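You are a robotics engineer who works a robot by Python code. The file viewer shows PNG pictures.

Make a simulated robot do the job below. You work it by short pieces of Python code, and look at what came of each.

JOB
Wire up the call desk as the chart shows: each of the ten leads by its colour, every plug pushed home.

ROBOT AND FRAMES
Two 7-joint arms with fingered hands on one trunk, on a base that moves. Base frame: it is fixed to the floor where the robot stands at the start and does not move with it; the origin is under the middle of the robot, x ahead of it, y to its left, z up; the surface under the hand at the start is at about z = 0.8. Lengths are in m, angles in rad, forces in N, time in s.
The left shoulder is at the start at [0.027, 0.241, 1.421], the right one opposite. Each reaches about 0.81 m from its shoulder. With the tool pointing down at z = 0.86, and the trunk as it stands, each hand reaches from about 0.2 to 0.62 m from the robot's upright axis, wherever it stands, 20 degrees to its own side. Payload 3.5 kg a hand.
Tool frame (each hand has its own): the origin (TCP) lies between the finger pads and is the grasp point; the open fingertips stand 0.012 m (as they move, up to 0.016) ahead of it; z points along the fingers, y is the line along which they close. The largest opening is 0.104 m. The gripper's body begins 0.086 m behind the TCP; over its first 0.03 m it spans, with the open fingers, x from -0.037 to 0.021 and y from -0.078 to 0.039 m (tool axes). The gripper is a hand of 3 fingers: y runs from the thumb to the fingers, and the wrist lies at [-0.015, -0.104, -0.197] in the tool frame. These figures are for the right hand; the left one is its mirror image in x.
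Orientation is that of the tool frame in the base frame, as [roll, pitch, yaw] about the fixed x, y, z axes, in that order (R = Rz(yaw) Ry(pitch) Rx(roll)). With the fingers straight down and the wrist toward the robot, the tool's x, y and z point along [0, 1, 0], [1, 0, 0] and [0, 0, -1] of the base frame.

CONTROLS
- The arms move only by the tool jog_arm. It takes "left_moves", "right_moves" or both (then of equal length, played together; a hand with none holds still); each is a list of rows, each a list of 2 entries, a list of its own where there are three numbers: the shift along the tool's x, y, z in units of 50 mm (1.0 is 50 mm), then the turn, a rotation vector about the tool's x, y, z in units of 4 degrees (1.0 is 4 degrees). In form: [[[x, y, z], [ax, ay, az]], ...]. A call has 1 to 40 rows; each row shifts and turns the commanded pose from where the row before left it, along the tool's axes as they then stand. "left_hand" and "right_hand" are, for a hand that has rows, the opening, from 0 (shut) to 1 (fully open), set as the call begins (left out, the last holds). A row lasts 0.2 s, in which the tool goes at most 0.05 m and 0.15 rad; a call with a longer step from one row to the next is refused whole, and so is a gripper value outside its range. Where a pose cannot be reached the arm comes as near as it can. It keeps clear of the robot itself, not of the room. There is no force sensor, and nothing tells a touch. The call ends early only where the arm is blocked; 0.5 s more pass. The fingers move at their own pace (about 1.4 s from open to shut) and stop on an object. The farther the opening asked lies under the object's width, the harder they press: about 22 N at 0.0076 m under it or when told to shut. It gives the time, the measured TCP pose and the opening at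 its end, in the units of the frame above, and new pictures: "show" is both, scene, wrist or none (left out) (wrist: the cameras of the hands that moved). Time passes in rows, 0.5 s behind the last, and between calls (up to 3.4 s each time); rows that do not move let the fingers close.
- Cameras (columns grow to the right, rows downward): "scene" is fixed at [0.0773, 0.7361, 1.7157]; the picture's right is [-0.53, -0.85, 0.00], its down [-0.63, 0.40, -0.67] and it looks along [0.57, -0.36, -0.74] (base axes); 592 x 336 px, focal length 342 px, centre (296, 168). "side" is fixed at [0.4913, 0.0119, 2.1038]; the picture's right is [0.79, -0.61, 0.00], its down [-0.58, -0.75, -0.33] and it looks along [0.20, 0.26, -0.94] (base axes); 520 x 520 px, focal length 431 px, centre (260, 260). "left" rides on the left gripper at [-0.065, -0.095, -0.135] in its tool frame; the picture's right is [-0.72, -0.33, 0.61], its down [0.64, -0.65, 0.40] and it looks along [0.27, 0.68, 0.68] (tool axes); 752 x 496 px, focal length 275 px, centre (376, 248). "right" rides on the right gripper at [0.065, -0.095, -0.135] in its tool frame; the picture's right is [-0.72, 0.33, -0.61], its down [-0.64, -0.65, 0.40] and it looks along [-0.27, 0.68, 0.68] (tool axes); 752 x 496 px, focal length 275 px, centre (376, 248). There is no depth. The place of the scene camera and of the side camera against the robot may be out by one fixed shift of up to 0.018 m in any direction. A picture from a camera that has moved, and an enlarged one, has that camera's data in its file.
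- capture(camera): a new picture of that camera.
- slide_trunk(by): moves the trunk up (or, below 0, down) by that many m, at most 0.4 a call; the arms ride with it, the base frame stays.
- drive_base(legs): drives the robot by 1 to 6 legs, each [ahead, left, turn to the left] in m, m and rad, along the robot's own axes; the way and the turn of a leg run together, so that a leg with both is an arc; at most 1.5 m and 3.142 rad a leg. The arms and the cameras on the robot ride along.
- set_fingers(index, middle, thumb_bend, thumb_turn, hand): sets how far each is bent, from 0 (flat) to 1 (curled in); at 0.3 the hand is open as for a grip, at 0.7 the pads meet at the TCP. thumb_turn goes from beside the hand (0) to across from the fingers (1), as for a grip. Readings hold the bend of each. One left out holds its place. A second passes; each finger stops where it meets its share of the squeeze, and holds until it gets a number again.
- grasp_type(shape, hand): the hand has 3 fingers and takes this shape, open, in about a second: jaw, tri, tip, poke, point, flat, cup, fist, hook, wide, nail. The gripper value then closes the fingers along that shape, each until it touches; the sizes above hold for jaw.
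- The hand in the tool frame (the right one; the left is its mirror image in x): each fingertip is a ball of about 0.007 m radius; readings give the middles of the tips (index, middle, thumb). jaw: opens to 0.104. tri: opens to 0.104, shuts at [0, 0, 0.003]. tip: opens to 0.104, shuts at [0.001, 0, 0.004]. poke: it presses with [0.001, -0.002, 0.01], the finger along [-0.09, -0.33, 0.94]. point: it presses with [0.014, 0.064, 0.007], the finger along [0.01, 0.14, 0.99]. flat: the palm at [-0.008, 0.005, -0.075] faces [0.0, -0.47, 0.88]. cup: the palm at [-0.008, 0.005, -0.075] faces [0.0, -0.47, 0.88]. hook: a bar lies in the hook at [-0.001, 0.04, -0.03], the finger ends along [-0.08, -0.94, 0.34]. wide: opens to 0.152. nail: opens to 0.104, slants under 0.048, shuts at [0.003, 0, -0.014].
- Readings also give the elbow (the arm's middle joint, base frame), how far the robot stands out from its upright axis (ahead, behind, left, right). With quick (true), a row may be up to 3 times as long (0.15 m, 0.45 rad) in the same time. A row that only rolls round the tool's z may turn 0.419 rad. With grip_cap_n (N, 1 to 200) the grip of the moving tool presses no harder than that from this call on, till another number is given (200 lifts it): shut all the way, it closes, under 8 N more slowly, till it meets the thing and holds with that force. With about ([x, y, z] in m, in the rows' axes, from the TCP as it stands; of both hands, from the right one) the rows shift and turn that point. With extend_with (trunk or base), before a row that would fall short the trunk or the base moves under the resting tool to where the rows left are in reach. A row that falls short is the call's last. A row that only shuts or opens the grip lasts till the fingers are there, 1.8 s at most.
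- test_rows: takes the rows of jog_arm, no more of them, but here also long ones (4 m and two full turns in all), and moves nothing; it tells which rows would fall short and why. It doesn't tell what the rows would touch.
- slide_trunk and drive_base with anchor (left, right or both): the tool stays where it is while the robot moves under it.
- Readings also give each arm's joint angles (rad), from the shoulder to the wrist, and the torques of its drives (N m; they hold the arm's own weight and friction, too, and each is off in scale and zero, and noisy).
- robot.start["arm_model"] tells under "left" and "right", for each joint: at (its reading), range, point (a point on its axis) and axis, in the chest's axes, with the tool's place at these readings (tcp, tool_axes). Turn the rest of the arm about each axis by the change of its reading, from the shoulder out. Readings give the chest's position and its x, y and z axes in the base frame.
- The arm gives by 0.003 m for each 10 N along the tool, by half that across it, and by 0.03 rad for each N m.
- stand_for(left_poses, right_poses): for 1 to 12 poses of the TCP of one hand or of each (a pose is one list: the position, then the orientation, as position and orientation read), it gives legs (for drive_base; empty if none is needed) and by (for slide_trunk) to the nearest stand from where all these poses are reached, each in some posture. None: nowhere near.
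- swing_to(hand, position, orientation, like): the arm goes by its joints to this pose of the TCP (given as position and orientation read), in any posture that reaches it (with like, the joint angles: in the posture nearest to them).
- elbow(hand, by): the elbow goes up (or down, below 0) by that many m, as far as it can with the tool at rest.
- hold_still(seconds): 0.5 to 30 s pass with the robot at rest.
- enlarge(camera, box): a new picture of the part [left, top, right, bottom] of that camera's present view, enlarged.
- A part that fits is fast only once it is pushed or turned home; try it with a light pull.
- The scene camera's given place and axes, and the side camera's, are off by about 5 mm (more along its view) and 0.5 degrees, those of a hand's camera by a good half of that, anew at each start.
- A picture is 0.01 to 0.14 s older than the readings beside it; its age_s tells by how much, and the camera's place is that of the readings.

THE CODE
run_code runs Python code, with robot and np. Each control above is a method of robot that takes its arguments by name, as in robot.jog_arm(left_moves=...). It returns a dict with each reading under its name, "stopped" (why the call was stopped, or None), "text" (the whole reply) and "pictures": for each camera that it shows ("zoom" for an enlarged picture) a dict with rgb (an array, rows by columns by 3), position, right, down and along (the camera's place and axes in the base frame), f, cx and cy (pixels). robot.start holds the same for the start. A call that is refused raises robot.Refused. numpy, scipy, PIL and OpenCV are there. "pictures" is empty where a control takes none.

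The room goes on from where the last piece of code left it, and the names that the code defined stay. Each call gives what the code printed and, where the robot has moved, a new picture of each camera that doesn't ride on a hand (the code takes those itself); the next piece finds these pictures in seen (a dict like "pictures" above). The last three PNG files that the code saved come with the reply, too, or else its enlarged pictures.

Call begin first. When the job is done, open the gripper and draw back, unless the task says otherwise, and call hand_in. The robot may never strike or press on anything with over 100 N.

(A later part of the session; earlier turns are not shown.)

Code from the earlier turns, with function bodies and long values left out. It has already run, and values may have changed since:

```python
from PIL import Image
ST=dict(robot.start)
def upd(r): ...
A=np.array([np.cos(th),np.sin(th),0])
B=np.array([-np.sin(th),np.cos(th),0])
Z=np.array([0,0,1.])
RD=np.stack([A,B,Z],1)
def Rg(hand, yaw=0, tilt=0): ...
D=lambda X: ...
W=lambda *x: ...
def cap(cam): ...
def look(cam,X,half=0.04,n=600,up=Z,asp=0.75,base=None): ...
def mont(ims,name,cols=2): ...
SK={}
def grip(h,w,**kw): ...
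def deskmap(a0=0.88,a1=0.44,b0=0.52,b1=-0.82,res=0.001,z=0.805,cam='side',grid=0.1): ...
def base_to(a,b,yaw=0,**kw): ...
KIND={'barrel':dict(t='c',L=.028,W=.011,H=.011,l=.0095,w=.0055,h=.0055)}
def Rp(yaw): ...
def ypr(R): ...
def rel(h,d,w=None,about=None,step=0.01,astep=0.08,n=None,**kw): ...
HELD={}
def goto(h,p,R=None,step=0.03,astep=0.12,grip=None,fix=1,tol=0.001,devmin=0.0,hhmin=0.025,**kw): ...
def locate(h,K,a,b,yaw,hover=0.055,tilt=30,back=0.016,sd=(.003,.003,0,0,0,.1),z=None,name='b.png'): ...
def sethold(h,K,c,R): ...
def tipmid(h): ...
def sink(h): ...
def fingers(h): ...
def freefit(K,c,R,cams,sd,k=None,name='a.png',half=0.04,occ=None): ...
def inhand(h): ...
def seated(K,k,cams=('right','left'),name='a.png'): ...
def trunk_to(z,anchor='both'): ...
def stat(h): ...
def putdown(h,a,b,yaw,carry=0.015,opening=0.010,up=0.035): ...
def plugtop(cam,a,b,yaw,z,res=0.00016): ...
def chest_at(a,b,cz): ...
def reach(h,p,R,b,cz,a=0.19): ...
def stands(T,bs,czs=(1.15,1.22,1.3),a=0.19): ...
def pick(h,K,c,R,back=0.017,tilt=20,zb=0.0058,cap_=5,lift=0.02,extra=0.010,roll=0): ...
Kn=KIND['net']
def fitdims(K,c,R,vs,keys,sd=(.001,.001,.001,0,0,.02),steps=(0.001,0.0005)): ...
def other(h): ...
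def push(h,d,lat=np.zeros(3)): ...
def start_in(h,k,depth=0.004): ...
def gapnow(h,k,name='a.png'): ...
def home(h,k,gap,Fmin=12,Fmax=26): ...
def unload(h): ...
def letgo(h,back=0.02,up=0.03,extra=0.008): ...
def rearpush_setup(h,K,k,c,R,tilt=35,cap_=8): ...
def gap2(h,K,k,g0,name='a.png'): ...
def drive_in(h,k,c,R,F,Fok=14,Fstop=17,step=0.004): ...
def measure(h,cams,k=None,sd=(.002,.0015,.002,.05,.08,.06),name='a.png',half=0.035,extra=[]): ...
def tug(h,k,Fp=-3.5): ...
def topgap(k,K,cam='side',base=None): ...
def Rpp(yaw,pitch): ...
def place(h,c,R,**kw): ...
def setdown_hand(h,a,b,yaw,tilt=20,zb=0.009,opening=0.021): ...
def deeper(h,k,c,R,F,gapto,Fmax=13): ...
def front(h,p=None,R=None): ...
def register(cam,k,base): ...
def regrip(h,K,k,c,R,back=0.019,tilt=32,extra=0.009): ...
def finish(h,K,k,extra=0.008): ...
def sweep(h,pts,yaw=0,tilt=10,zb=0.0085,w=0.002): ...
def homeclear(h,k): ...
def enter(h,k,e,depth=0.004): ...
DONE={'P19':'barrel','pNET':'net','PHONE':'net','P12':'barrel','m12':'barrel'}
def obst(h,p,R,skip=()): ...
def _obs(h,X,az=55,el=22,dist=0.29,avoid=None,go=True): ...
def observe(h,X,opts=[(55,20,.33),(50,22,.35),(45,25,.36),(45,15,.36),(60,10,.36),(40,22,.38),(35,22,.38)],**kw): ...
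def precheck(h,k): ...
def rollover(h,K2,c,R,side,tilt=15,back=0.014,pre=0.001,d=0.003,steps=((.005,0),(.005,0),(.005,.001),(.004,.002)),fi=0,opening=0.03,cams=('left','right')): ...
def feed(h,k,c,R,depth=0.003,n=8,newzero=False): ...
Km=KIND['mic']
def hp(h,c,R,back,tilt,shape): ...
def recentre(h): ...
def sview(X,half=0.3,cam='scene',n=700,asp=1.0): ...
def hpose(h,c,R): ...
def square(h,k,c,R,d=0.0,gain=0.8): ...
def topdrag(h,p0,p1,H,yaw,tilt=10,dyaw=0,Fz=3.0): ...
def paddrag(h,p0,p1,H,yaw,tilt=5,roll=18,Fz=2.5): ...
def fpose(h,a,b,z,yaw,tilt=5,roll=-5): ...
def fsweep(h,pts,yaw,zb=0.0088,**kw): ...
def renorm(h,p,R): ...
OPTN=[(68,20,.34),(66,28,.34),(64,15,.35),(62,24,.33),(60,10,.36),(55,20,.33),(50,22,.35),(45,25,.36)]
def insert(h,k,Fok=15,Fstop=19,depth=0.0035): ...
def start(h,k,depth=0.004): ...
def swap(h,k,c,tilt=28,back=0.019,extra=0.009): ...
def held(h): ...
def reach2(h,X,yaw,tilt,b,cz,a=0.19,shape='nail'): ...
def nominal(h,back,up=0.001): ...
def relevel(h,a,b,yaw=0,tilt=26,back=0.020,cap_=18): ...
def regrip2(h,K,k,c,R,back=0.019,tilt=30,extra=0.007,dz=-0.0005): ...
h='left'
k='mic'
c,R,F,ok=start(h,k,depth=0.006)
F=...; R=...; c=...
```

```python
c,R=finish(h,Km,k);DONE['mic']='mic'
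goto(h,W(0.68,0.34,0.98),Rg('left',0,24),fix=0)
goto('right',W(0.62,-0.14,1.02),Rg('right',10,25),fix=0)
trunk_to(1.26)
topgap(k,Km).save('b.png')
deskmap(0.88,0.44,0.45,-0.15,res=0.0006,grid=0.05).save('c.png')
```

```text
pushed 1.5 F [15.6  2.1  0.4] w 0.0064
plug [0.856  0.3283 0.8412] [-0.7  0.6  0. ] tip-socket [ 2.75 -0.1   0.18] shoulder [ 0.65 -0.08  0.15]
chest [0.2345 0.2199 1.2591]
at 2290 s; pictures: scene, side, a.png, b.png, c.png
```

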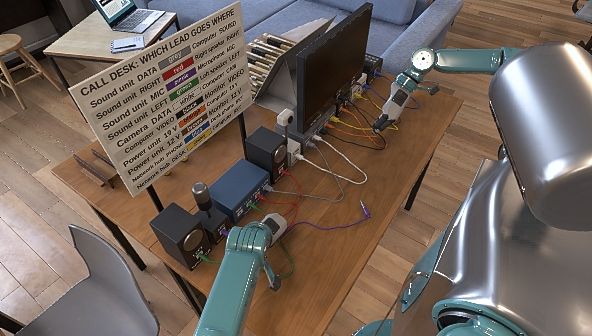

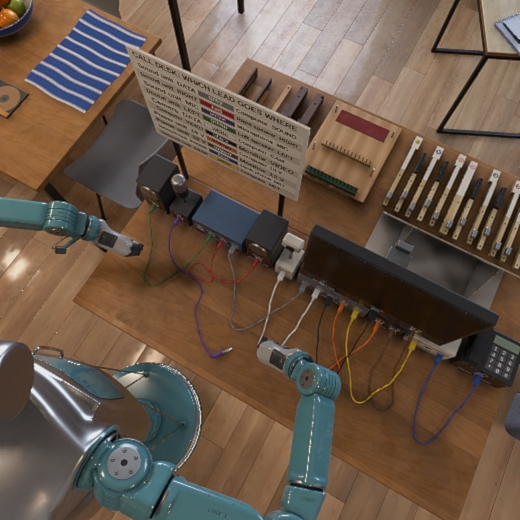

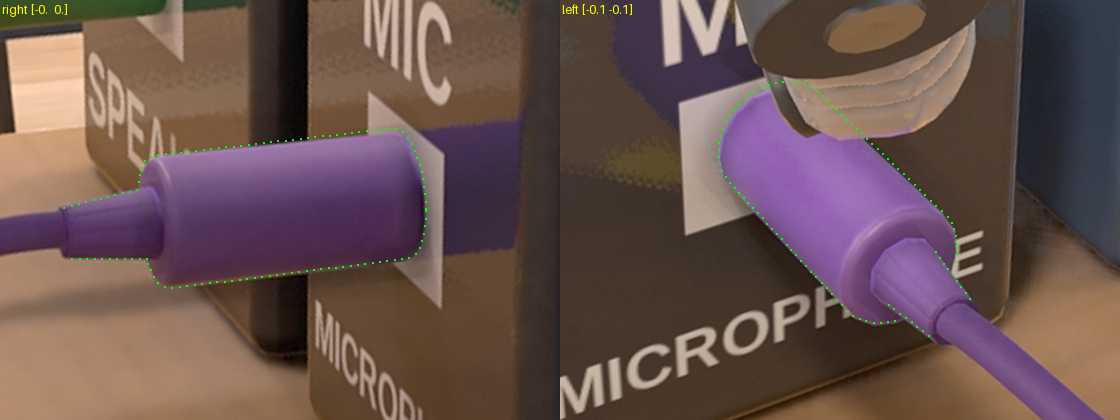

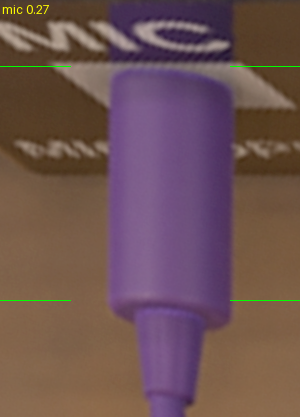

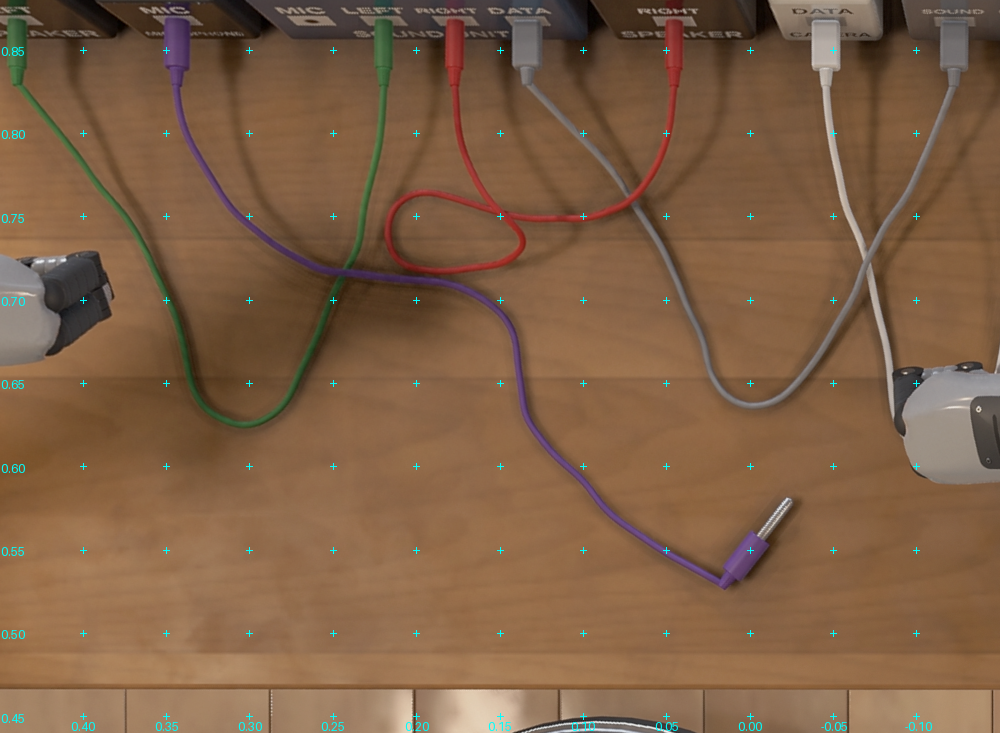

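```python
k='suMIC'
goto('right',W(0.62,-0.12,1.04),Rg('right',10,25),fix=0)
base_to(0.16,-0.08)
upd(robot.grasp_type(shape='nail',hand=h));grip(h,0.026,grip_cap_n=5)
goto(h,W(0.57,0.02,0.93),Rg('left',-25,26),fix=0)
c,R,im=locate(h,Km,0.558,-0.006,-37,tilt=28,back=0.02)
pick(h,Km,c,R,back=0.019,tilt=28,zb=0.0062,cap_=5,lift=0.012,extra=0.009);HELD[h]['roll']=0
grip(h,0,grip_cap_n=18);held(h);nominal(h,0.019,0.001)
place(h,W(0.57,0.02,0.85),Rp(-15),step=0.012,fix=0);held(h)
base_to(0.16,0.10);held(h)
ims=[sview(W(0.7,0.2,0.83),0.24,'side',560)]
place(h,W(0.66,0.24,0.88),Rp(0),step=0.012,fix=0);held(h)
base_to(0.20,0.15,anchor='left');trunk_to(1.19)
place(h,W(0.75,0.25,0.87),Rp(0),step=0.012,fix=0);held(h)
ims.append(sview(W(0.7,0.2,0.83),0.24,'side',560));mont(ims,'c.png');print(np.round(ST[h+'_joint angles'],2))
```

```text
base at [ 0.1638 -0.0813] 0.2
located [ 0.557  -0.0067  0.808 ] [-38.5  -0.   -0. ] shift [-1.  -0.7 -0. ]
down F [-1.5  2.1 -5.4]
left [ 0.5513 -0.0026  0.7964] w 0.0234 bend [0.72, 0.93, 0.5, 1.0] tips [[-2.8, 18.2, -14.4], [-2.8, -18.4, -14.3]] tip z [6.8 6.7]
left [ 0.5482 -0.0029  0.8059] w 0.0116 bend [0.74, 0.97, 0.5, 1.0] tips [[-2.9, 11.7, -13.8], [-2.6, -13.2, -14.9]] tip z [15.7 16.8]
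base at [0.1567 0.0962] 0.3
base at [0.2017 0.1498] 0.2
chest [0.2509 0.1527 1.1918]
[ 1.32  0.73 -1.53  1.73  1.24 -0.61 -0.72]
at 2318 s; pictures: scene, side, b.png, c.png
```

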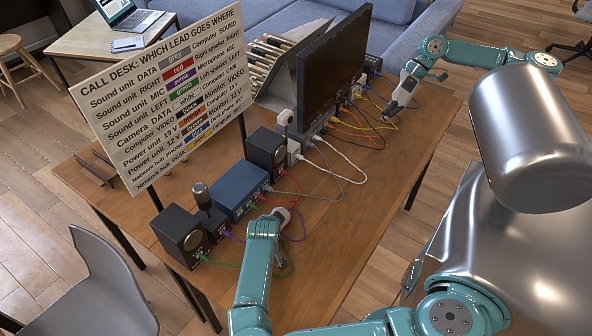

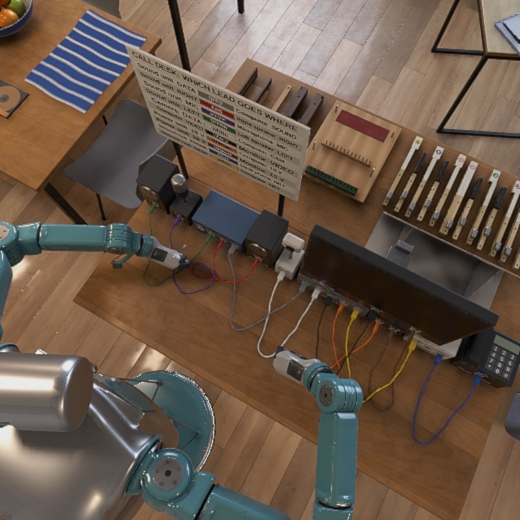

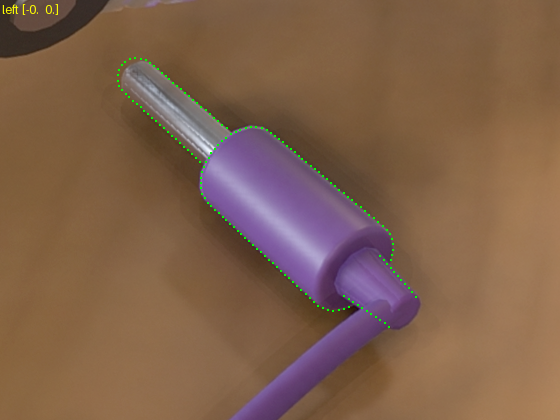

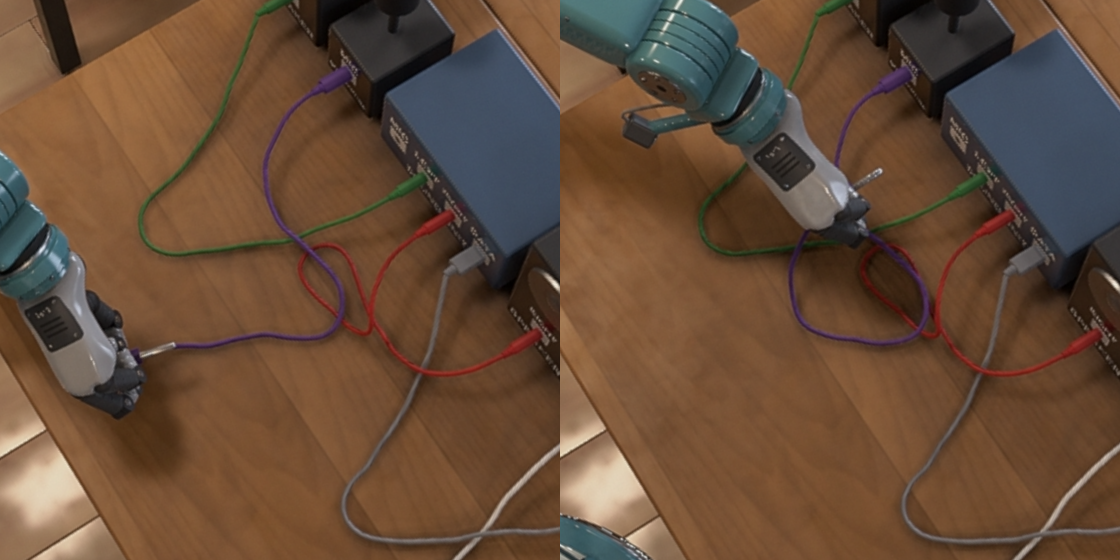

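```python
trunk_to(1.16);HELD[h]['roll']=13
place(h,W(0.795,0.251,0.847),Rp(0),step=0.01,fix=0);held(h)
observe('right',SK[k],opts=OPTN)
c,R,vs=measure(h,[h,'right'],None,sd=(.002,.002,.002,.06,.15,.12));print(homeclear(h,k));print(np.round(ST[h+'_joint angles'],2));precheck(h,k)
```

```text
chest [0.2613 0.153  1.1605]
  plug [0.7918 0.2518 0.847 ] ypr [  2.3   2.2 -12.8] grip (array([-17. ,   0.1,   1.2]), np.float64(23.7))
[ 2.  2. 16. 15. 12. 15. 29. 44. 54.]
[ 1.25  0.72 -1.39  1.54  1.71 -0.51 -1.19]
elbow 0.97 err 0.000 margin 0.75 front 2.0 hands 0.077 obst 0.020
at 2324 s; pictures: scene, side, a.png
```

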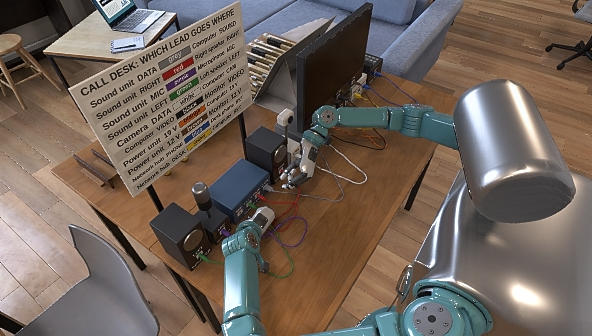

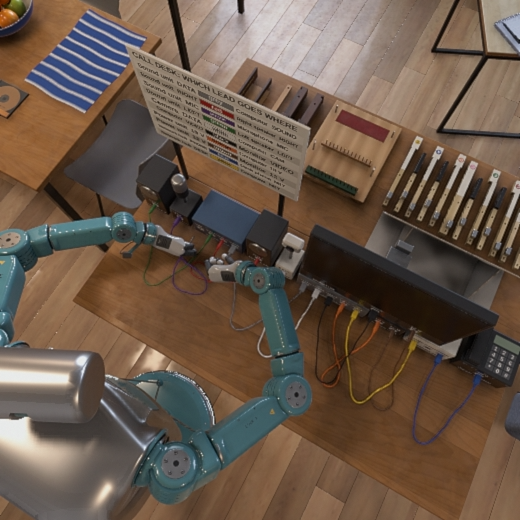

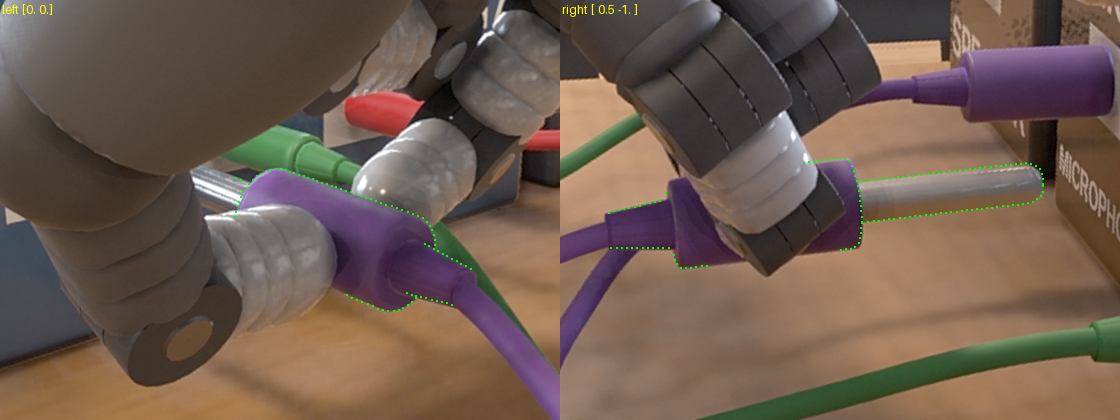

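```python
c,R,F,ok=start(h,k,depth=0.006)
if ok:
    c,R,F=deeper(h,k,c,R,F,0.015,Fmax=8)
    rel('right',-B*0.02+Z*0.005)
    c,R,F=swap(h,k,c,tilt=30,back=0.020,extra=0.007)
    if abs(ypr(R)[:2]).max()>2.5: c,R,F=square(h,k,c,R,0.001)
    if abs(sink(h)[0][2]+0.8)<2.0: c,R,F=drive_in(h,k,c,R,F,Fok=15,Fstop=18,step=.003)
```

```text
tip [-3.2 -1.6  0.4] gap 33.2 ypr [  0.2  -0.3 -12.8] grip [-17.    0.2   0.8] reg 0.00 0.50
  tip [-2.7 -0.4 -0.3] gap 32.7 ypr [ -0.1   0.1 -12.8] grip [-16.5   0.9   1.3] reg 0.11 0.49
 pushed 2.5 F [ 0.9 -0.3  0.1] w 0.0095
  tip [0.6 0.9 0.1] gap 29.4 ypr [ -0.2   0.1 -12.8] grip [-17.4  -0.1   0.5] reg 0.00 0.48
 pushed 2.5 F [-0.   0.1 -0. ] w 0.0095
  tip [ 3.2  1.7 -1.3] gap 26.8 ypr [ -0.    0.7 -12.8] grip [-15.8  -0.5   0.9] reg 0.00 0.47
 pushed 0.0 F [-1.   1.7  1.4] w 0.0095
  tip [ 2.2 -0.5 -0.2] gap 27.8 ypr [ -0.7   0.2 -12.8] grip [-17.1  -0.7   2.2] reg 0.00 0.47
 pushed 2.5 F [ 0.1 -0.5  1.1] w 0.0094
  tip [ 4.9  1.7 -0.7] gap 25.0 ypr [  1.8  -1.7 -12.8] grip [-17.2  -1.3   1.3] reg 0.00 0.47
 pushed 0.0 F [-0.3 -1.   1.1] w 0.0093
  tip [ 4.6  1.3 -0.4] gap 25.3 ypr [  3.4  -1.6 -12.7] grip [-16.9  -0.3   0.4] reg 0.00 0.47
 pushed 0.0 F [-0.5  0.2  2.1] w 0.0091
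  tip [ 4.9  0.2 -0.1] gap 25.0 ypr [  4.   -2.5 -12.7] grip [-16.8   1.1   0.9] reg 0.00 0.47
 pushed 1.1 F [ 0.2 -0.9  1.6] w 0.0091
  tip [ 5.8  1.4 -0.5] gap 24.1 ypr [  4.3  -2.3 -12.7] grip [-16.3  -0.4   1.4] reg 0.00 0.47
True
 squared F [ 0.1 -3.5  1. ]
  tip [ 5.7  0.9 -0.1] gap 24.3 ypr [  1.1   1.5 -13.3] grip [-16.6   0.2   0.7] reg 0.00 0.48
 pushed 8.0 F [ 2.6 -2.8  2. ] w 0.0091
  tip [11.5  0.5 -0.3] gap 18.5 ypr [ 0.8  0.3 -0. ] grip [-17.2   0.7   1.6] reg 0.21 0.46
 pushed 4.0 F [ 5.2 -3.2  1.7] w 0.009
  tip [13.8  0.3 -0.2] gap 16.2 ypr [ 1.2 -0.9  0. ] grip [-16.6   1.    0.5] reg 0.22 0.45
 pushed 2.2 F [ 5.6 -2.4  1.9] w 0.009
  tip [15.6  0.4 -0.2] gap 14.3 ypr [ 1.4 -0.7  0. ] grip [-16.3   2.5   0.4] reg 0.23 0.46
plug [0.8412 0.25   0.8409] [ 1.1  0.1 -0. ] tip-socket [15.88  0.17 -0.09] shoulder [-14.12  -0.39  -0.17]
left [0.821  0.2509 0.8418] w 0.0107 bend [0.67, 1.0, 0.67, 1.0] tips [[-2.1, 11.2, 3.8], [-1.2, -10.3, 2.0]] tip z [36.4 38.5]
  tip [16.   0.3 -0.3] gap 14.0 ypr [ 0.8 -0.6 -0. ] grip [-20.3   0.4  -2.8] reg 0.29 0.49
 pushed 8.0 F [10.8 -4.5 -1.4] w 0.0105
  tip [17.9  0.6 -0.1] gap 12.1 ypr [ 1.4  0.7 -0. ] grip [-19.9   0.9  -3. ] reg 0.29 0.43
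 pushed 8.0 F [20.8 -5.7 -4.7] w 0.0106
  tip [18.9 -0.   0.1] gap 11.1 ypr [ 0.9  0.8 -0. ] grip [-17.6   0.1  -4.7] reg 0.32 0.48
at 2351 s; pictures: scene, side, b.png, a.png
```

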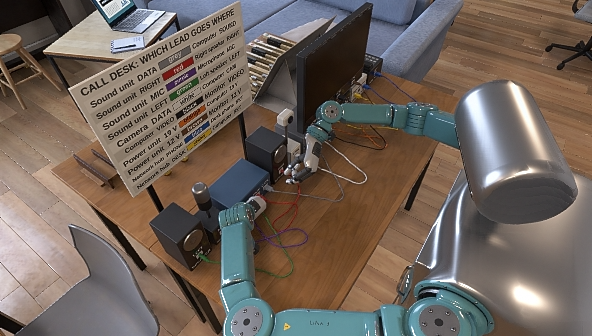

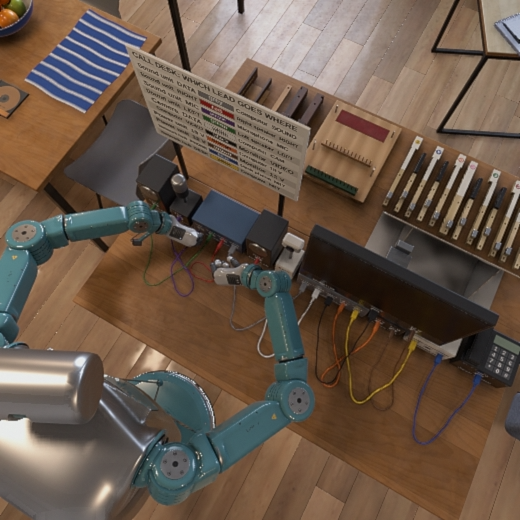

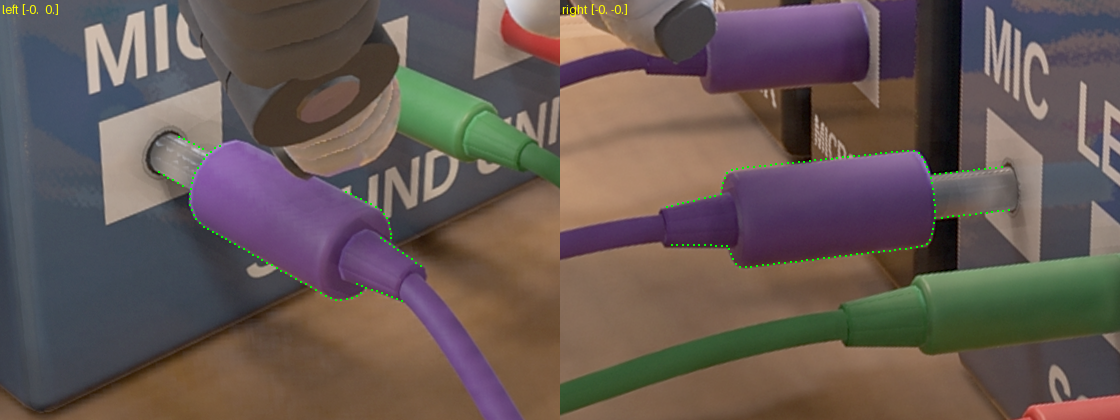

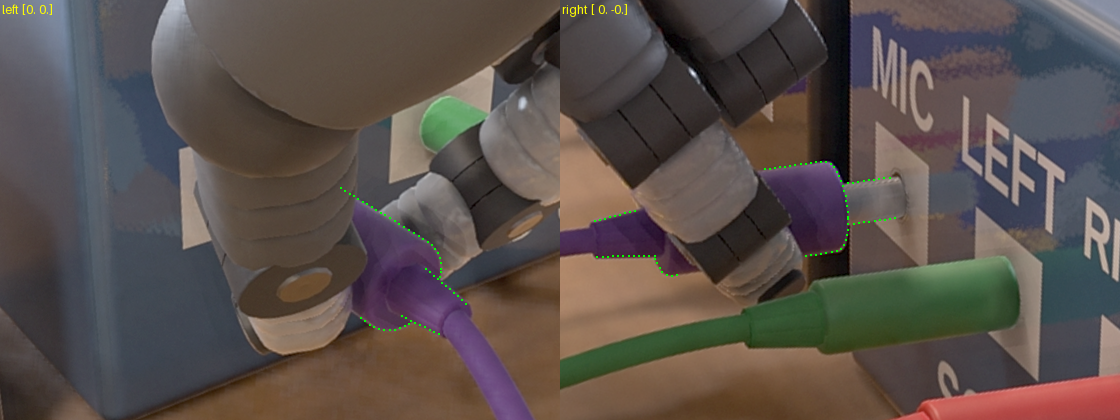

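```python
unload(h);grip(h,Km['W']+0.007,grip_cap_n=6);rel(h,-A*0.006+Z*0.022,step=0.007)
c,R=freefit(Km,c,RD,[h,'right'],(.002,.001,.001,0,.04,.04),k,occ=fingers(h),name='b.png')
c,R,F=regrip2(h,Km,k,c,R,back=0.02,dz=0.0);print(F)
def drive2(h,k,c,R,F,Fok=15,Fstop=19,step=0.003,n=14):
    K=HELD[h]['K']
    for i in range(n):
        g=-D(c-SK[k])[0];s=sink(h)[0]
        if (g<0.0006 and F[0]>=Fok) or F[0]>=Fstop: break
        if s[0]>-12 or abs(s[2])>4.2: print('grip slid');break
        lat=-(B*(F[1]+0.05*F[0])+Z*(F[2]+0.08*F[0]))*0.00022;d=step
        F=push(h,d,lat)
        gp=max(g-d*0.7,0.0003);sethold(h,K,SK[k]-A*gp,RD)
        c,R,vs=measure(h,[h,other(h)],k,sd=(.002,.0006,.0006,.015,.025,.025),name='a.png')
    return c,R,F
c,R,F=drive2(h,k,c,R,F)
```

```text
plug [0.8441 0.2498 0.8412] [ 0.4 -0.2  0. ] tip-socket [18.78 -0.44  0.05] shoulder [-11.22  -0.65   0.13]
plug [0.8443 0.2502 0.841 ] [-0.2  0.2  0. ] tip-socket [19.   -0.35  0.1 ] shoulder [-11.    -0.26  -0.02]
 e [1.8 0.4 0.3] own cam [0. 1. 0.]
left [0.8206 0.2501 0.8434] w 0.0094 bend [0.68, 1.0, 0.65, 1.0] tips [[-1.2, 10.0, 4.5], [-0.4, -13.1, 1.5]] tip z [37.9 40.9]
  tip [18.6  0.5 -0.1] gap 11.4 ypr [ 0.2  0.3 -0. ] grip [-22.5   0.8  -0.3] reg 0.29 0.48
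[-1.1  1.2  1.4]
 pushed 3.0 F [ 5.6 -0.1  0.4] w 0.0087
  tip [18.8 -0.  -0. ] gap 11.2 ypr [-0.3 -0.   0. ] grip [-22.    0.9  -1.1] reg 0.30 0.48
 pushed 3.0 F [11.1 -0.4 -1.8] w 0.0086
  tip [19.   0.1 -0. ] gap 11.0 ypr [ 0.4  0.8 -0. ] grip [-21.6   0.5  -0.1] reg 0.30 0.48
 pushed 3.0 F [14.3 -1.1 -2.3] w 0.0089
  tip [19.3 -0.   0.1] gap 10.7 ypr [ 0.2  1.2 -0. ] grip [-21.8  -0.9   0.6] reg 0.29 0.48
 pushed 3.0 F [17.1 -0.6 -2.9] w 0.0089
  tip [20.2 -0.  -0. ] gap 9.8 ypr [ 0.4  0.5 -0. ] grip [-22.    0.5   0.5] reg 0.31 0.48
 pushed 3.0 F [12.2 -0.6 -2.2] w 0.0089
  tip [26.   0.2  0.2] gap 4.0 ypr [-0.2  0.9  0. ] grip [-20.1   0.1  -0.9] reg 0.30 0.45
 pushed 3.0 F [10.7 -0.3 -1.6] w 0.0089
  tip [30.   0.3  0.4] gap -0.0 ypr [-0.3  1.   0. ] grip [-22.1   0.6  -0.3] reg 0.31 0.43
 pushed 3.0 F [15.1 -0.6 -0.4] w 0.0089
  tip [30.3  0.5  0.1] gap -0.3 ypr [-0.2  0.7  0. ] grip [-22.    0.3  -0.2] reg 0.31 0.42
at 2365 s; pictures: scene, side, b.png, a.png
```

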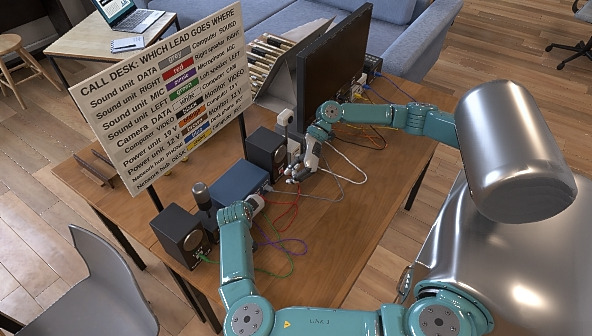

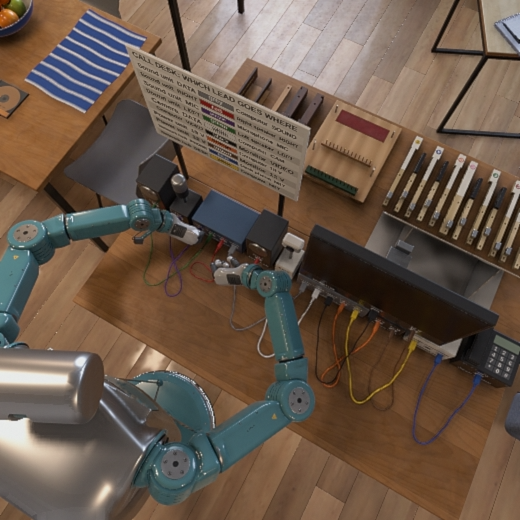

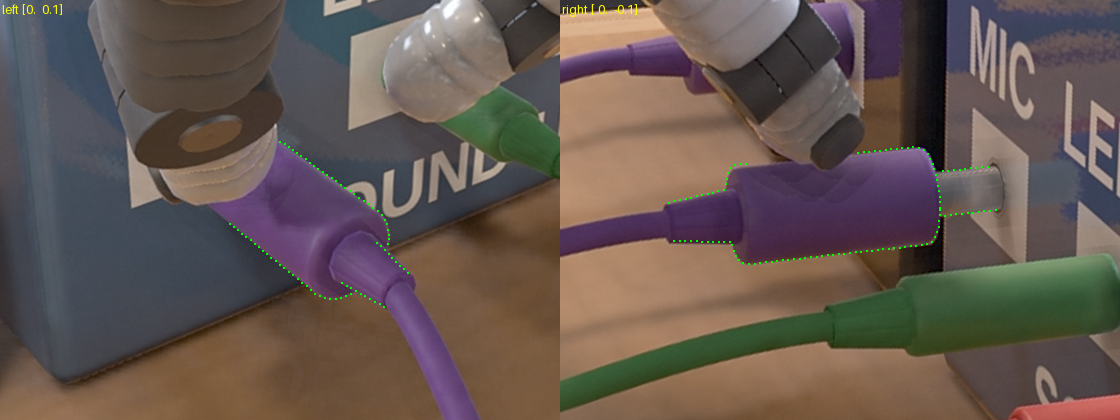

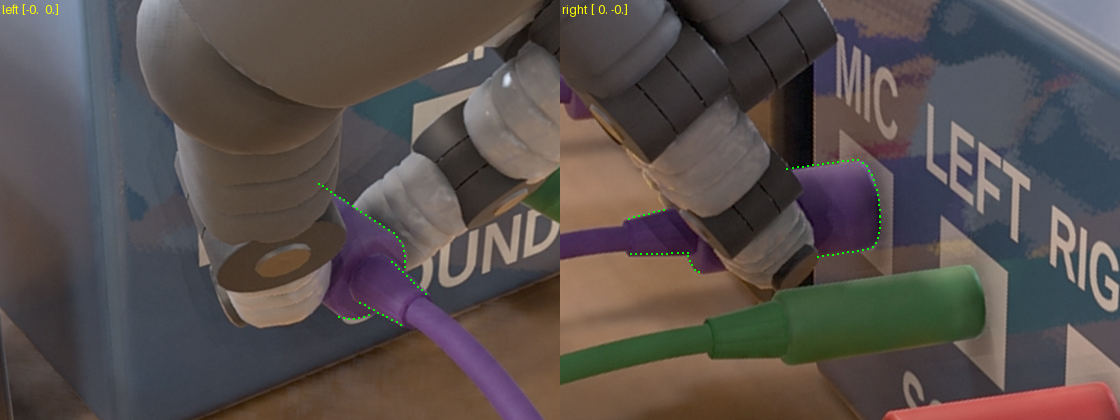

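```python
push(h,0.0015);letgo(h,back=0.035,up=0.045,extra=0.007);c,R=seated(Km,k);DONE['suMIC']='mic'
goto(h,W(0.64,0.36,1.0),Rg('left',0,24),fix=0)
goto('right',W(0.62,-0.05,1.02),Rg('right',10,25),fix=0)
trunk_to(1.28)
base_to(0.05,0.0)
base=cap('side');order=sorted(DONE,key=lambda x:-D(SK[x])[1]);print(len(order),order)
ims=[topgap(x,KIND[DONE[x]],base=base) for x in order]
mont(ims[:10],'b.png',5);mont(ims[10:],'c.png',5)
```

```text
pushed 1.5 F [16.8 -0.9 -0.2] w 0.009
plug [0.8555 0.2502 0.8411] [-0.2  0.6  0. ] tip-socket [ 2.33 -0.24  0.08] shoulder [ 0.23 -0.23  0.06]
chest [0.2276 0.1531 1.2806]
base at [0.0481 0.0037] 0.0
20 ['Lspk', 'mic', 'suMIC', 'suLEFT', 'suRIGHT', 'suDATA', 'Rspk', 'cam', 'SOUND', 'CAM', 'VIDEO', 'c19', 'NET', 'mVIDEO', 'P19', 'P12', 'm12', 'DESK', 'PHONE', 'pNET']
at 2379 s; pictures: scene, side, a.png, b.png, c.png
```

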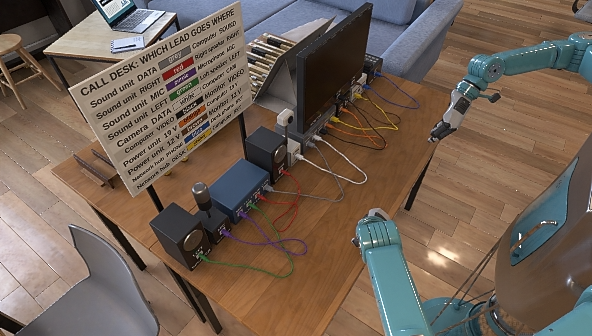

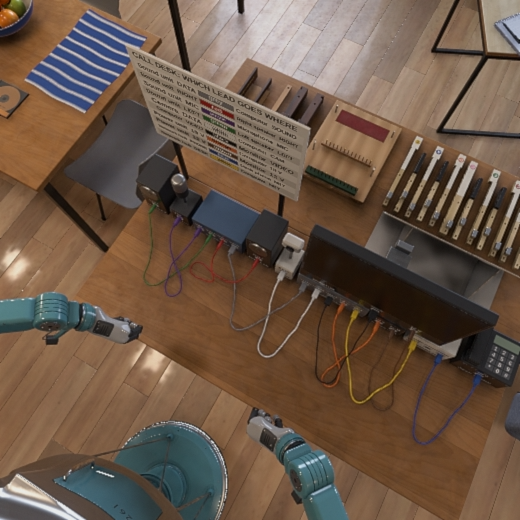

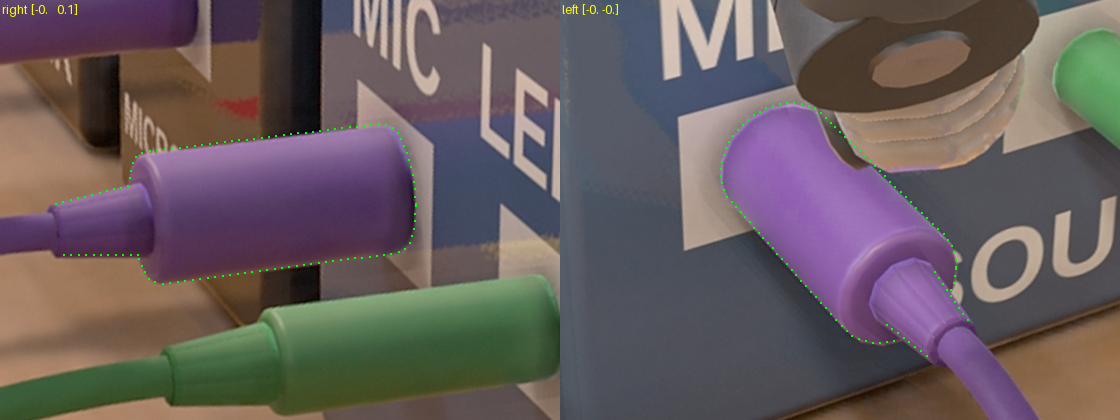

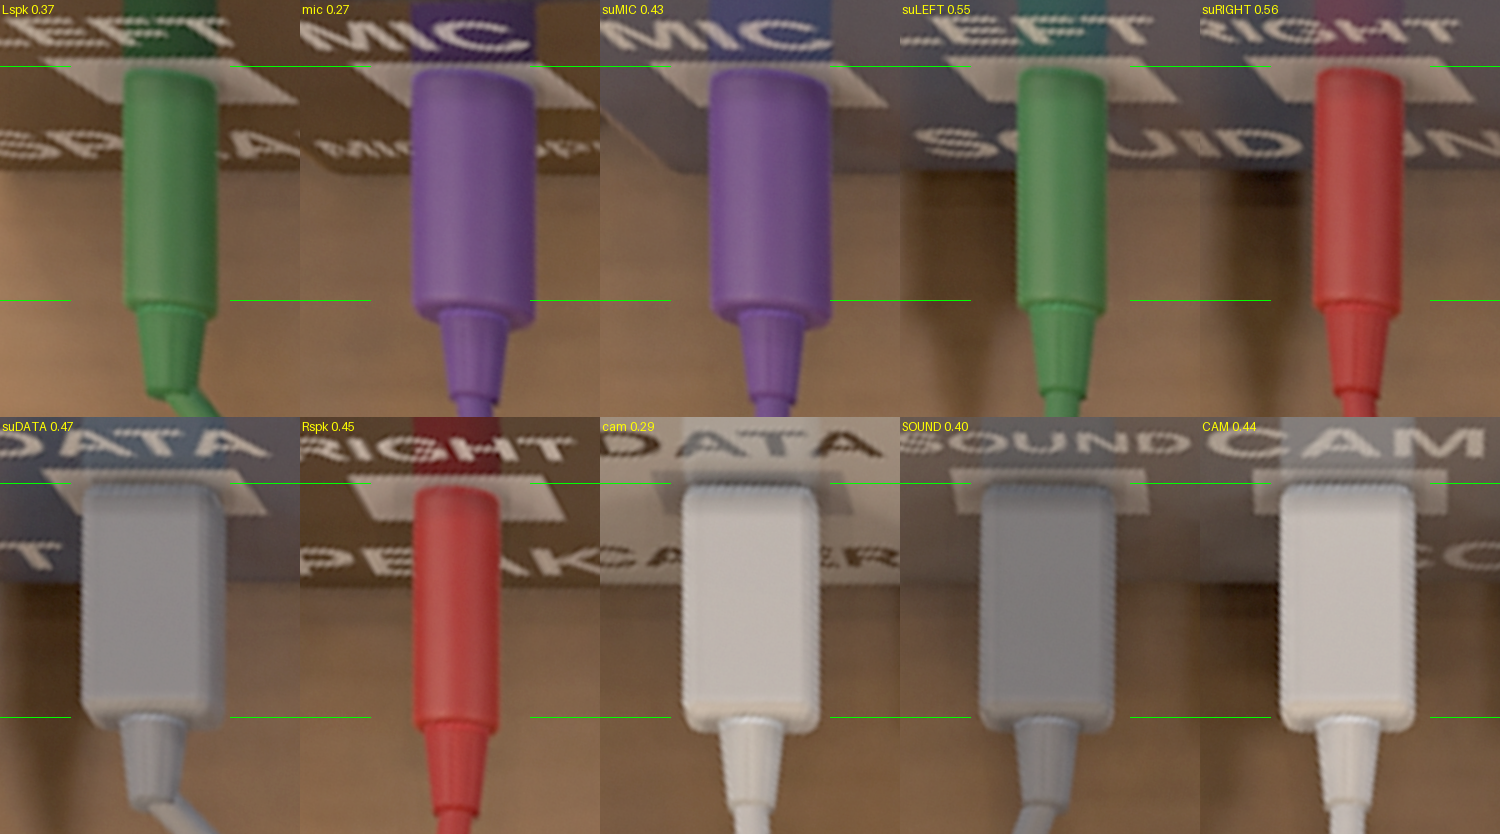

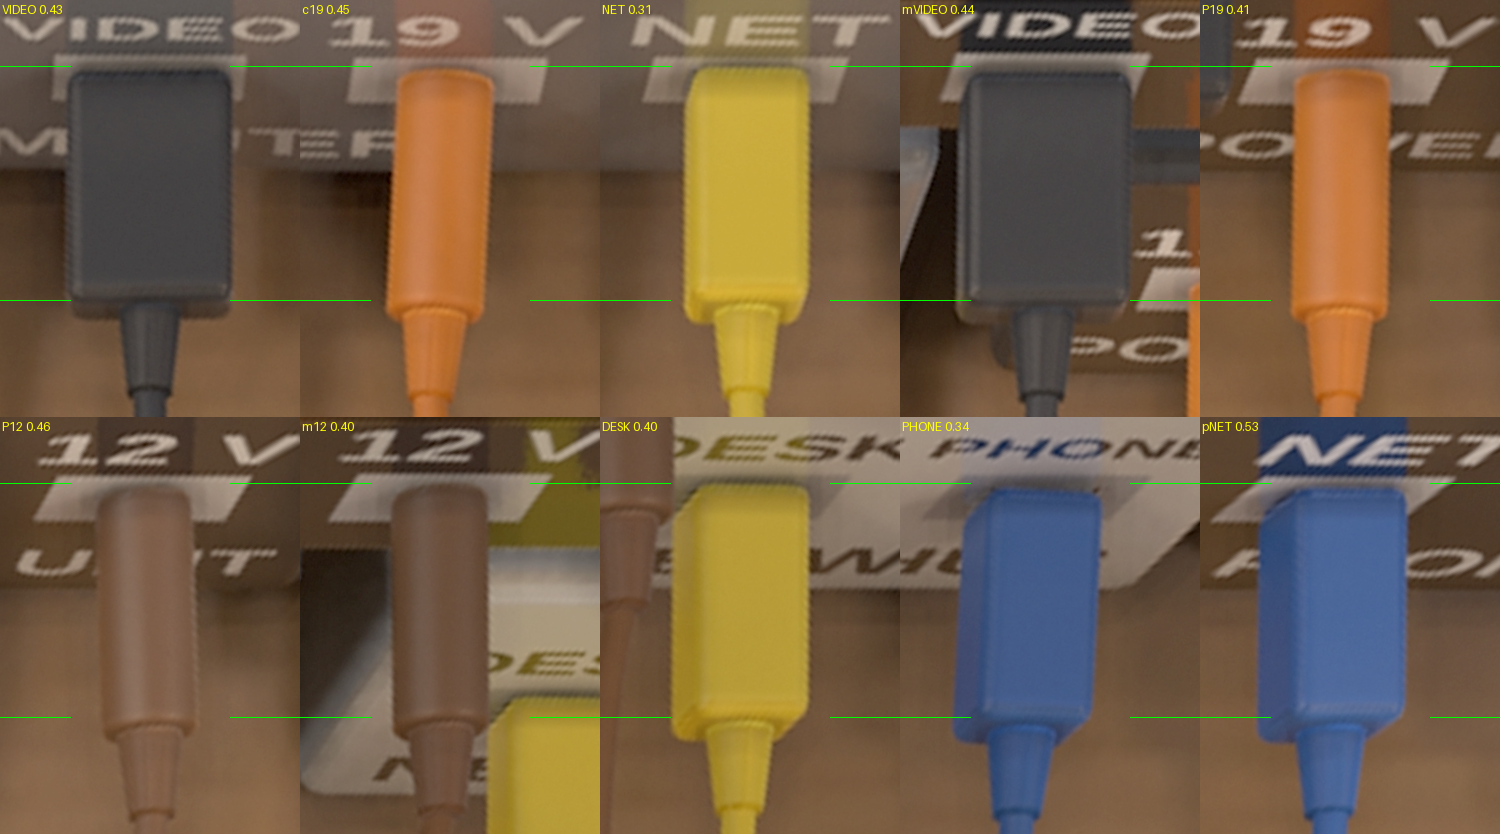

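```python
goto('left',W(0.50,0.16,1.05),Rg('left',0,24),fix=0)
base_to(0.17,-0.50);trunk_to(1.22)
ims=[]
for x in('pNET','PHONE'):
    observe('right',SK[x],opts=[(72,25,.36),(70,30,.38),(68,22,.36),(66,28,.34),(62,24,.33),(55,20,.33)]);print(D(cap('right')['position']))
    for y in([x] if x=='pNET' else ['PHONE','DESK','m12','P12']):
        ims.append(Image.fromarray((255*(look('right',SK[y]-A*0.004,0.016,480)['rgb']/255.)**0.7).astype(np.uint8)))
        if y in('pNET','PHONE','DESK'): seated(KIND[DONE[y]],y,cams=('right','side'),name=None)
mont(ims,'a.png',3)
```

```text
base at [ 0.1757 -0.5107] 0.6
chest [ 0.2151 -0.5079  1.2237]
[ 0.7465 -0.9903  1.03  ]
plug [ 0.8552 -0.6785  0.8409] [ 0.  -0.1  0. ] tip-socket [ 1.95  0.1  -0.12] shoulder [-0.15  0.1  -0.11]
[ 0.7541 -0.871   0.9939]
plug [ 0.8546 -0.5623  0.8411] [-2.5 -0.8 -0. ] tip-socket [1.42 0.1  0.01] shoulder [-0.68  0.19  0.03]
plug [ 0.8553 -0.4825  0.8411] [-0.4  0.1  0. ] tip-socket [ 2.1  -0.12  0.09] shoulder [ 0.   -0.1   0.09]
at 2389 s; pictures: scene, side, a.png
```

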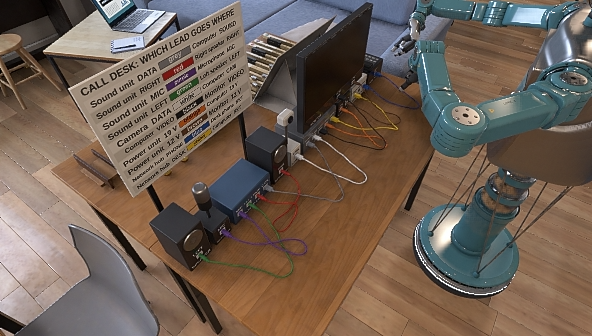

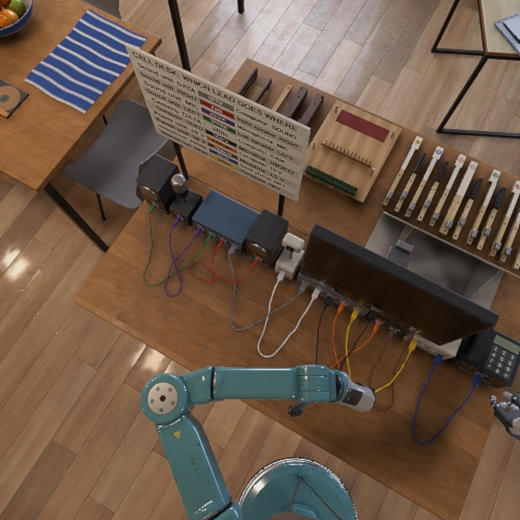

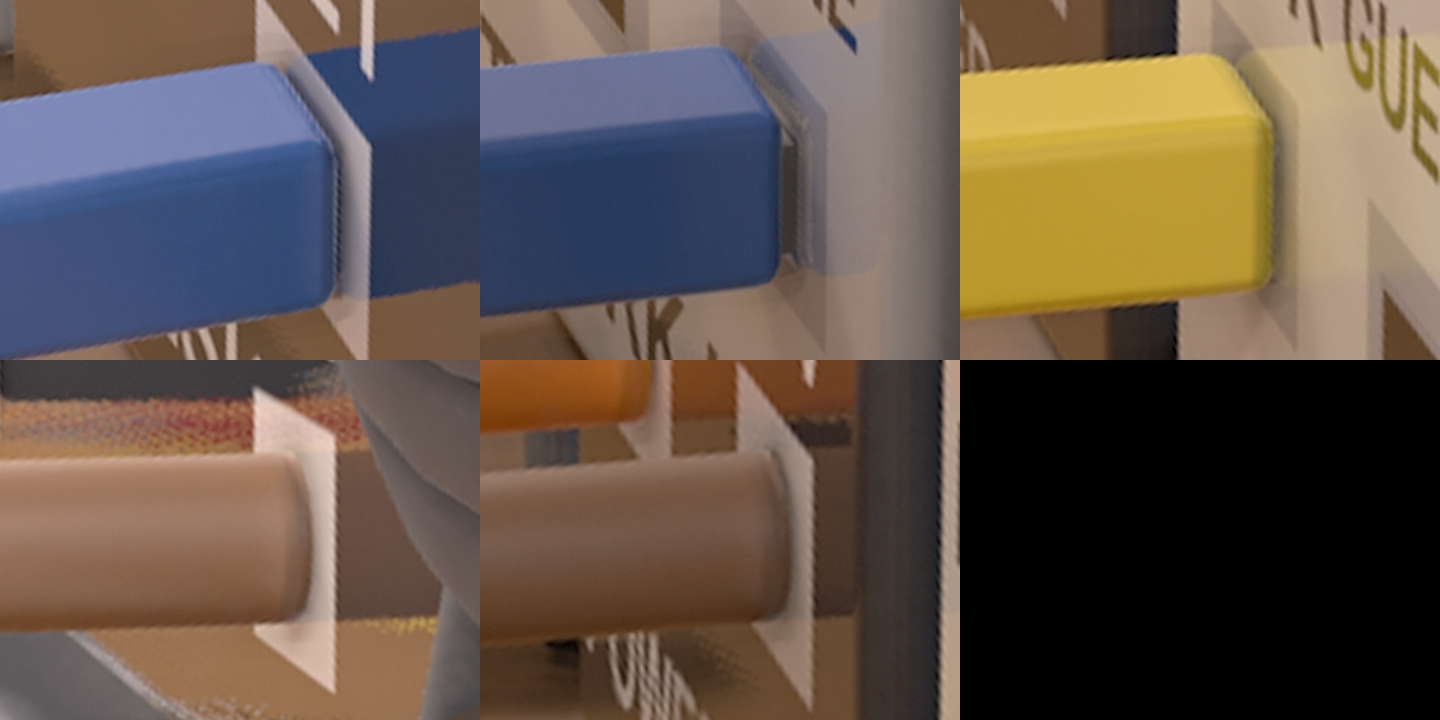

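```python
goto('right',W(0.70,-0.66,0.97),Rg('right',0,28),fix=0)
goto('left',W(0.64,-0.30,1.02),Rg('left',0,24),fix=0)
base_to(0.20,-0.47);trunk_to(1.17)
h='right';k='PHONE';K=Kn
grip(h,0.024,grip_cap_n=6)
goto(h,SK[k]-A*0.055+Z*0.05,Rg(h,0,30),fix=0)
observe('left',SK[k],opts=[(62,24,.36),(55,22,.36),(50,25,.38),(45,25,.38),(40,25,.40),(35,25,.40)]);print(D(cap('left')['position']))
c,R=freefit(K,SK[k]-A*0.0007,RD,[h,'left'],(.001,.0004,.0004,.01,.02,.04),k,occ=fingers(h),name='b.png')
c,R,F=regrip2(h,K,k,c,R,back=0.020,tilt=30,dz=0.0);print(F)
```

```text
base at [ 0.1979 -0.4681] 0.5
chest [ 0.2536 -0.4677  1.1724]
[ 0.701  -0.2731  0.9878]
plug [ 0.855  -0.5624  0.841 ] [-3.2 -1.  -0. ] tip-socket [12.47 -0.64 -0.22] shoulder [-0.31  0.07 -0.01]
plug [ 0.8551 -0.5622  0.8409] [-2.  -0.8  0. ] tip-socket [12.54 -0.18 -0.31] shoulder [-0.25  0.26 -0.13]
 e [ 0.2 -2.1 -1.3] own cam [ 0.  -1.5  1.2]
plug [ 0.8548 -0.5617  0.8412] [-1.8 -0.7  0.2] tip-socket [12.3   0.3   0.04] shoulder [-0.5   0.7   0.18]
 e [-1.1  0.4  0.4] own cam [0.  0.4 0.2]
right [ 0.8343 -0.5611  0.8439] w 0.0054 bend [0.66, 1.0, 0.67, 1.0] tips [[0.1, 10.2, 3.8], [0.2, -13.6, 3.7]] tip z [39.6 39.6]
  tip [12.  -0.8  0.6] gap 0.8 ypr [-0.5  0.   0.7] grip [-18.5   0.2  -1.1] reg 0.35 0.39
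[-3.4 -2.9  2.7]
at 2405 s; pictures: scene, side, b.png, a.png
```

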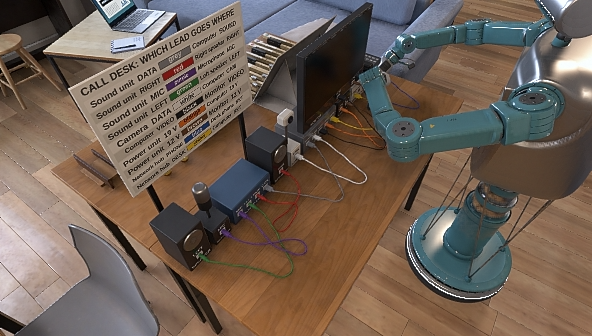

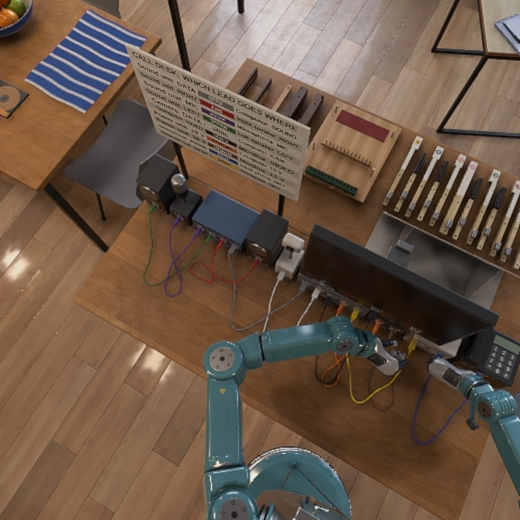

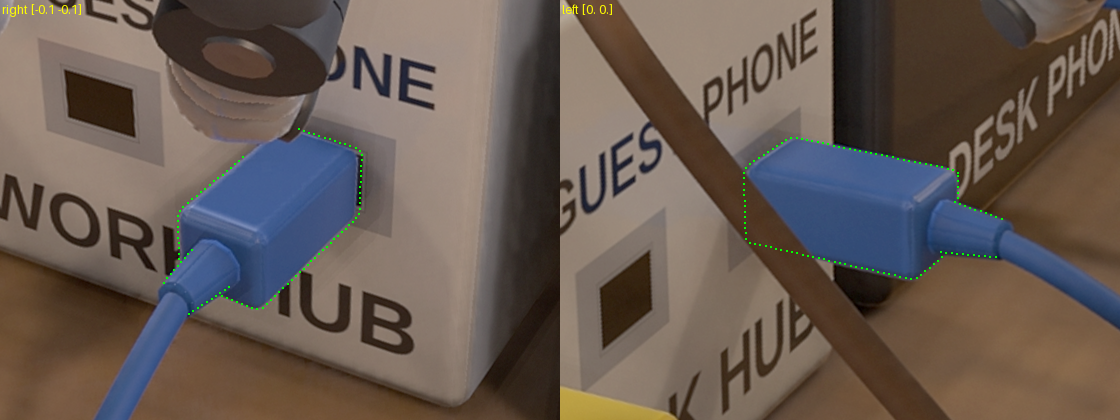

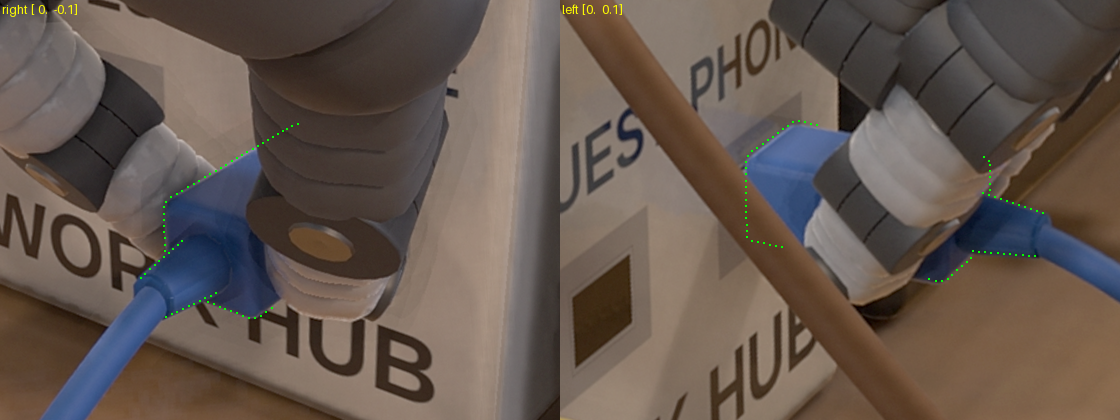

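```python
grip(h,0,grip_cap_n=20)
c,R,F=drive2(h,k,c,R,F,Fok=17,Fstop=19,n=7)
letgo(h,back=0.035,up=0.045,extra=0.008);c,R=seated(K,k,name='b.png')
```

```text
pushed 3.0 F [ 2.  -2.5  1.1] w 0.0055
  tip [12.3 -1.3  0.4] gap 0.5 ypr [ 0.3 -0.   0.4] grip [-19.6   1.2   0.5] reg 0.33 0.40
 pushed 3.0 F [ 6.5 -1.1 -0.3] w 0.0055
  tip [12.4 -1.1  0.5] gap 0.4 ypr [-0.8  2.  -0.3] grip [-18.6   0.6   0. ] reg 0.34 0.38
 pushed 3.0 F [10.7 -0.7 -0.2] w 0.0056
  tip [12.8 -0.4  0.2] gap -0.0 ypr [-0.8  1.9 -0.2] grip [-19.1   0.4  -0.8] reg 0.35 0.35
 pushed 3.0 F [15.5  0.9 -1.7] w 0.006
  tip [13.1 -0.5 -0. ] gap -0.3 ypr [-1.4  1.1  0.3] grip [-18.8  -0.   -0.2] reg 0.37 0.34
 pushed 3.0 F [18.5  0.7 -2.1] w 0.0061
  tip [13.1 -0.  -0.2] gap -0.4 ypr [-0.8  1.3  0. ] grip [-17.3   0.    0.4] reg 0.36 0.35
plug [ 0.8551 -0.5626  0.8412] [-0.2  0.9  0. ] tip-socket [ 1.94 -0.12  0.17] shoulder [-0.16 -0.11  0.14]
at 2414 s; pictures: scene, side, a.png, b.png
```

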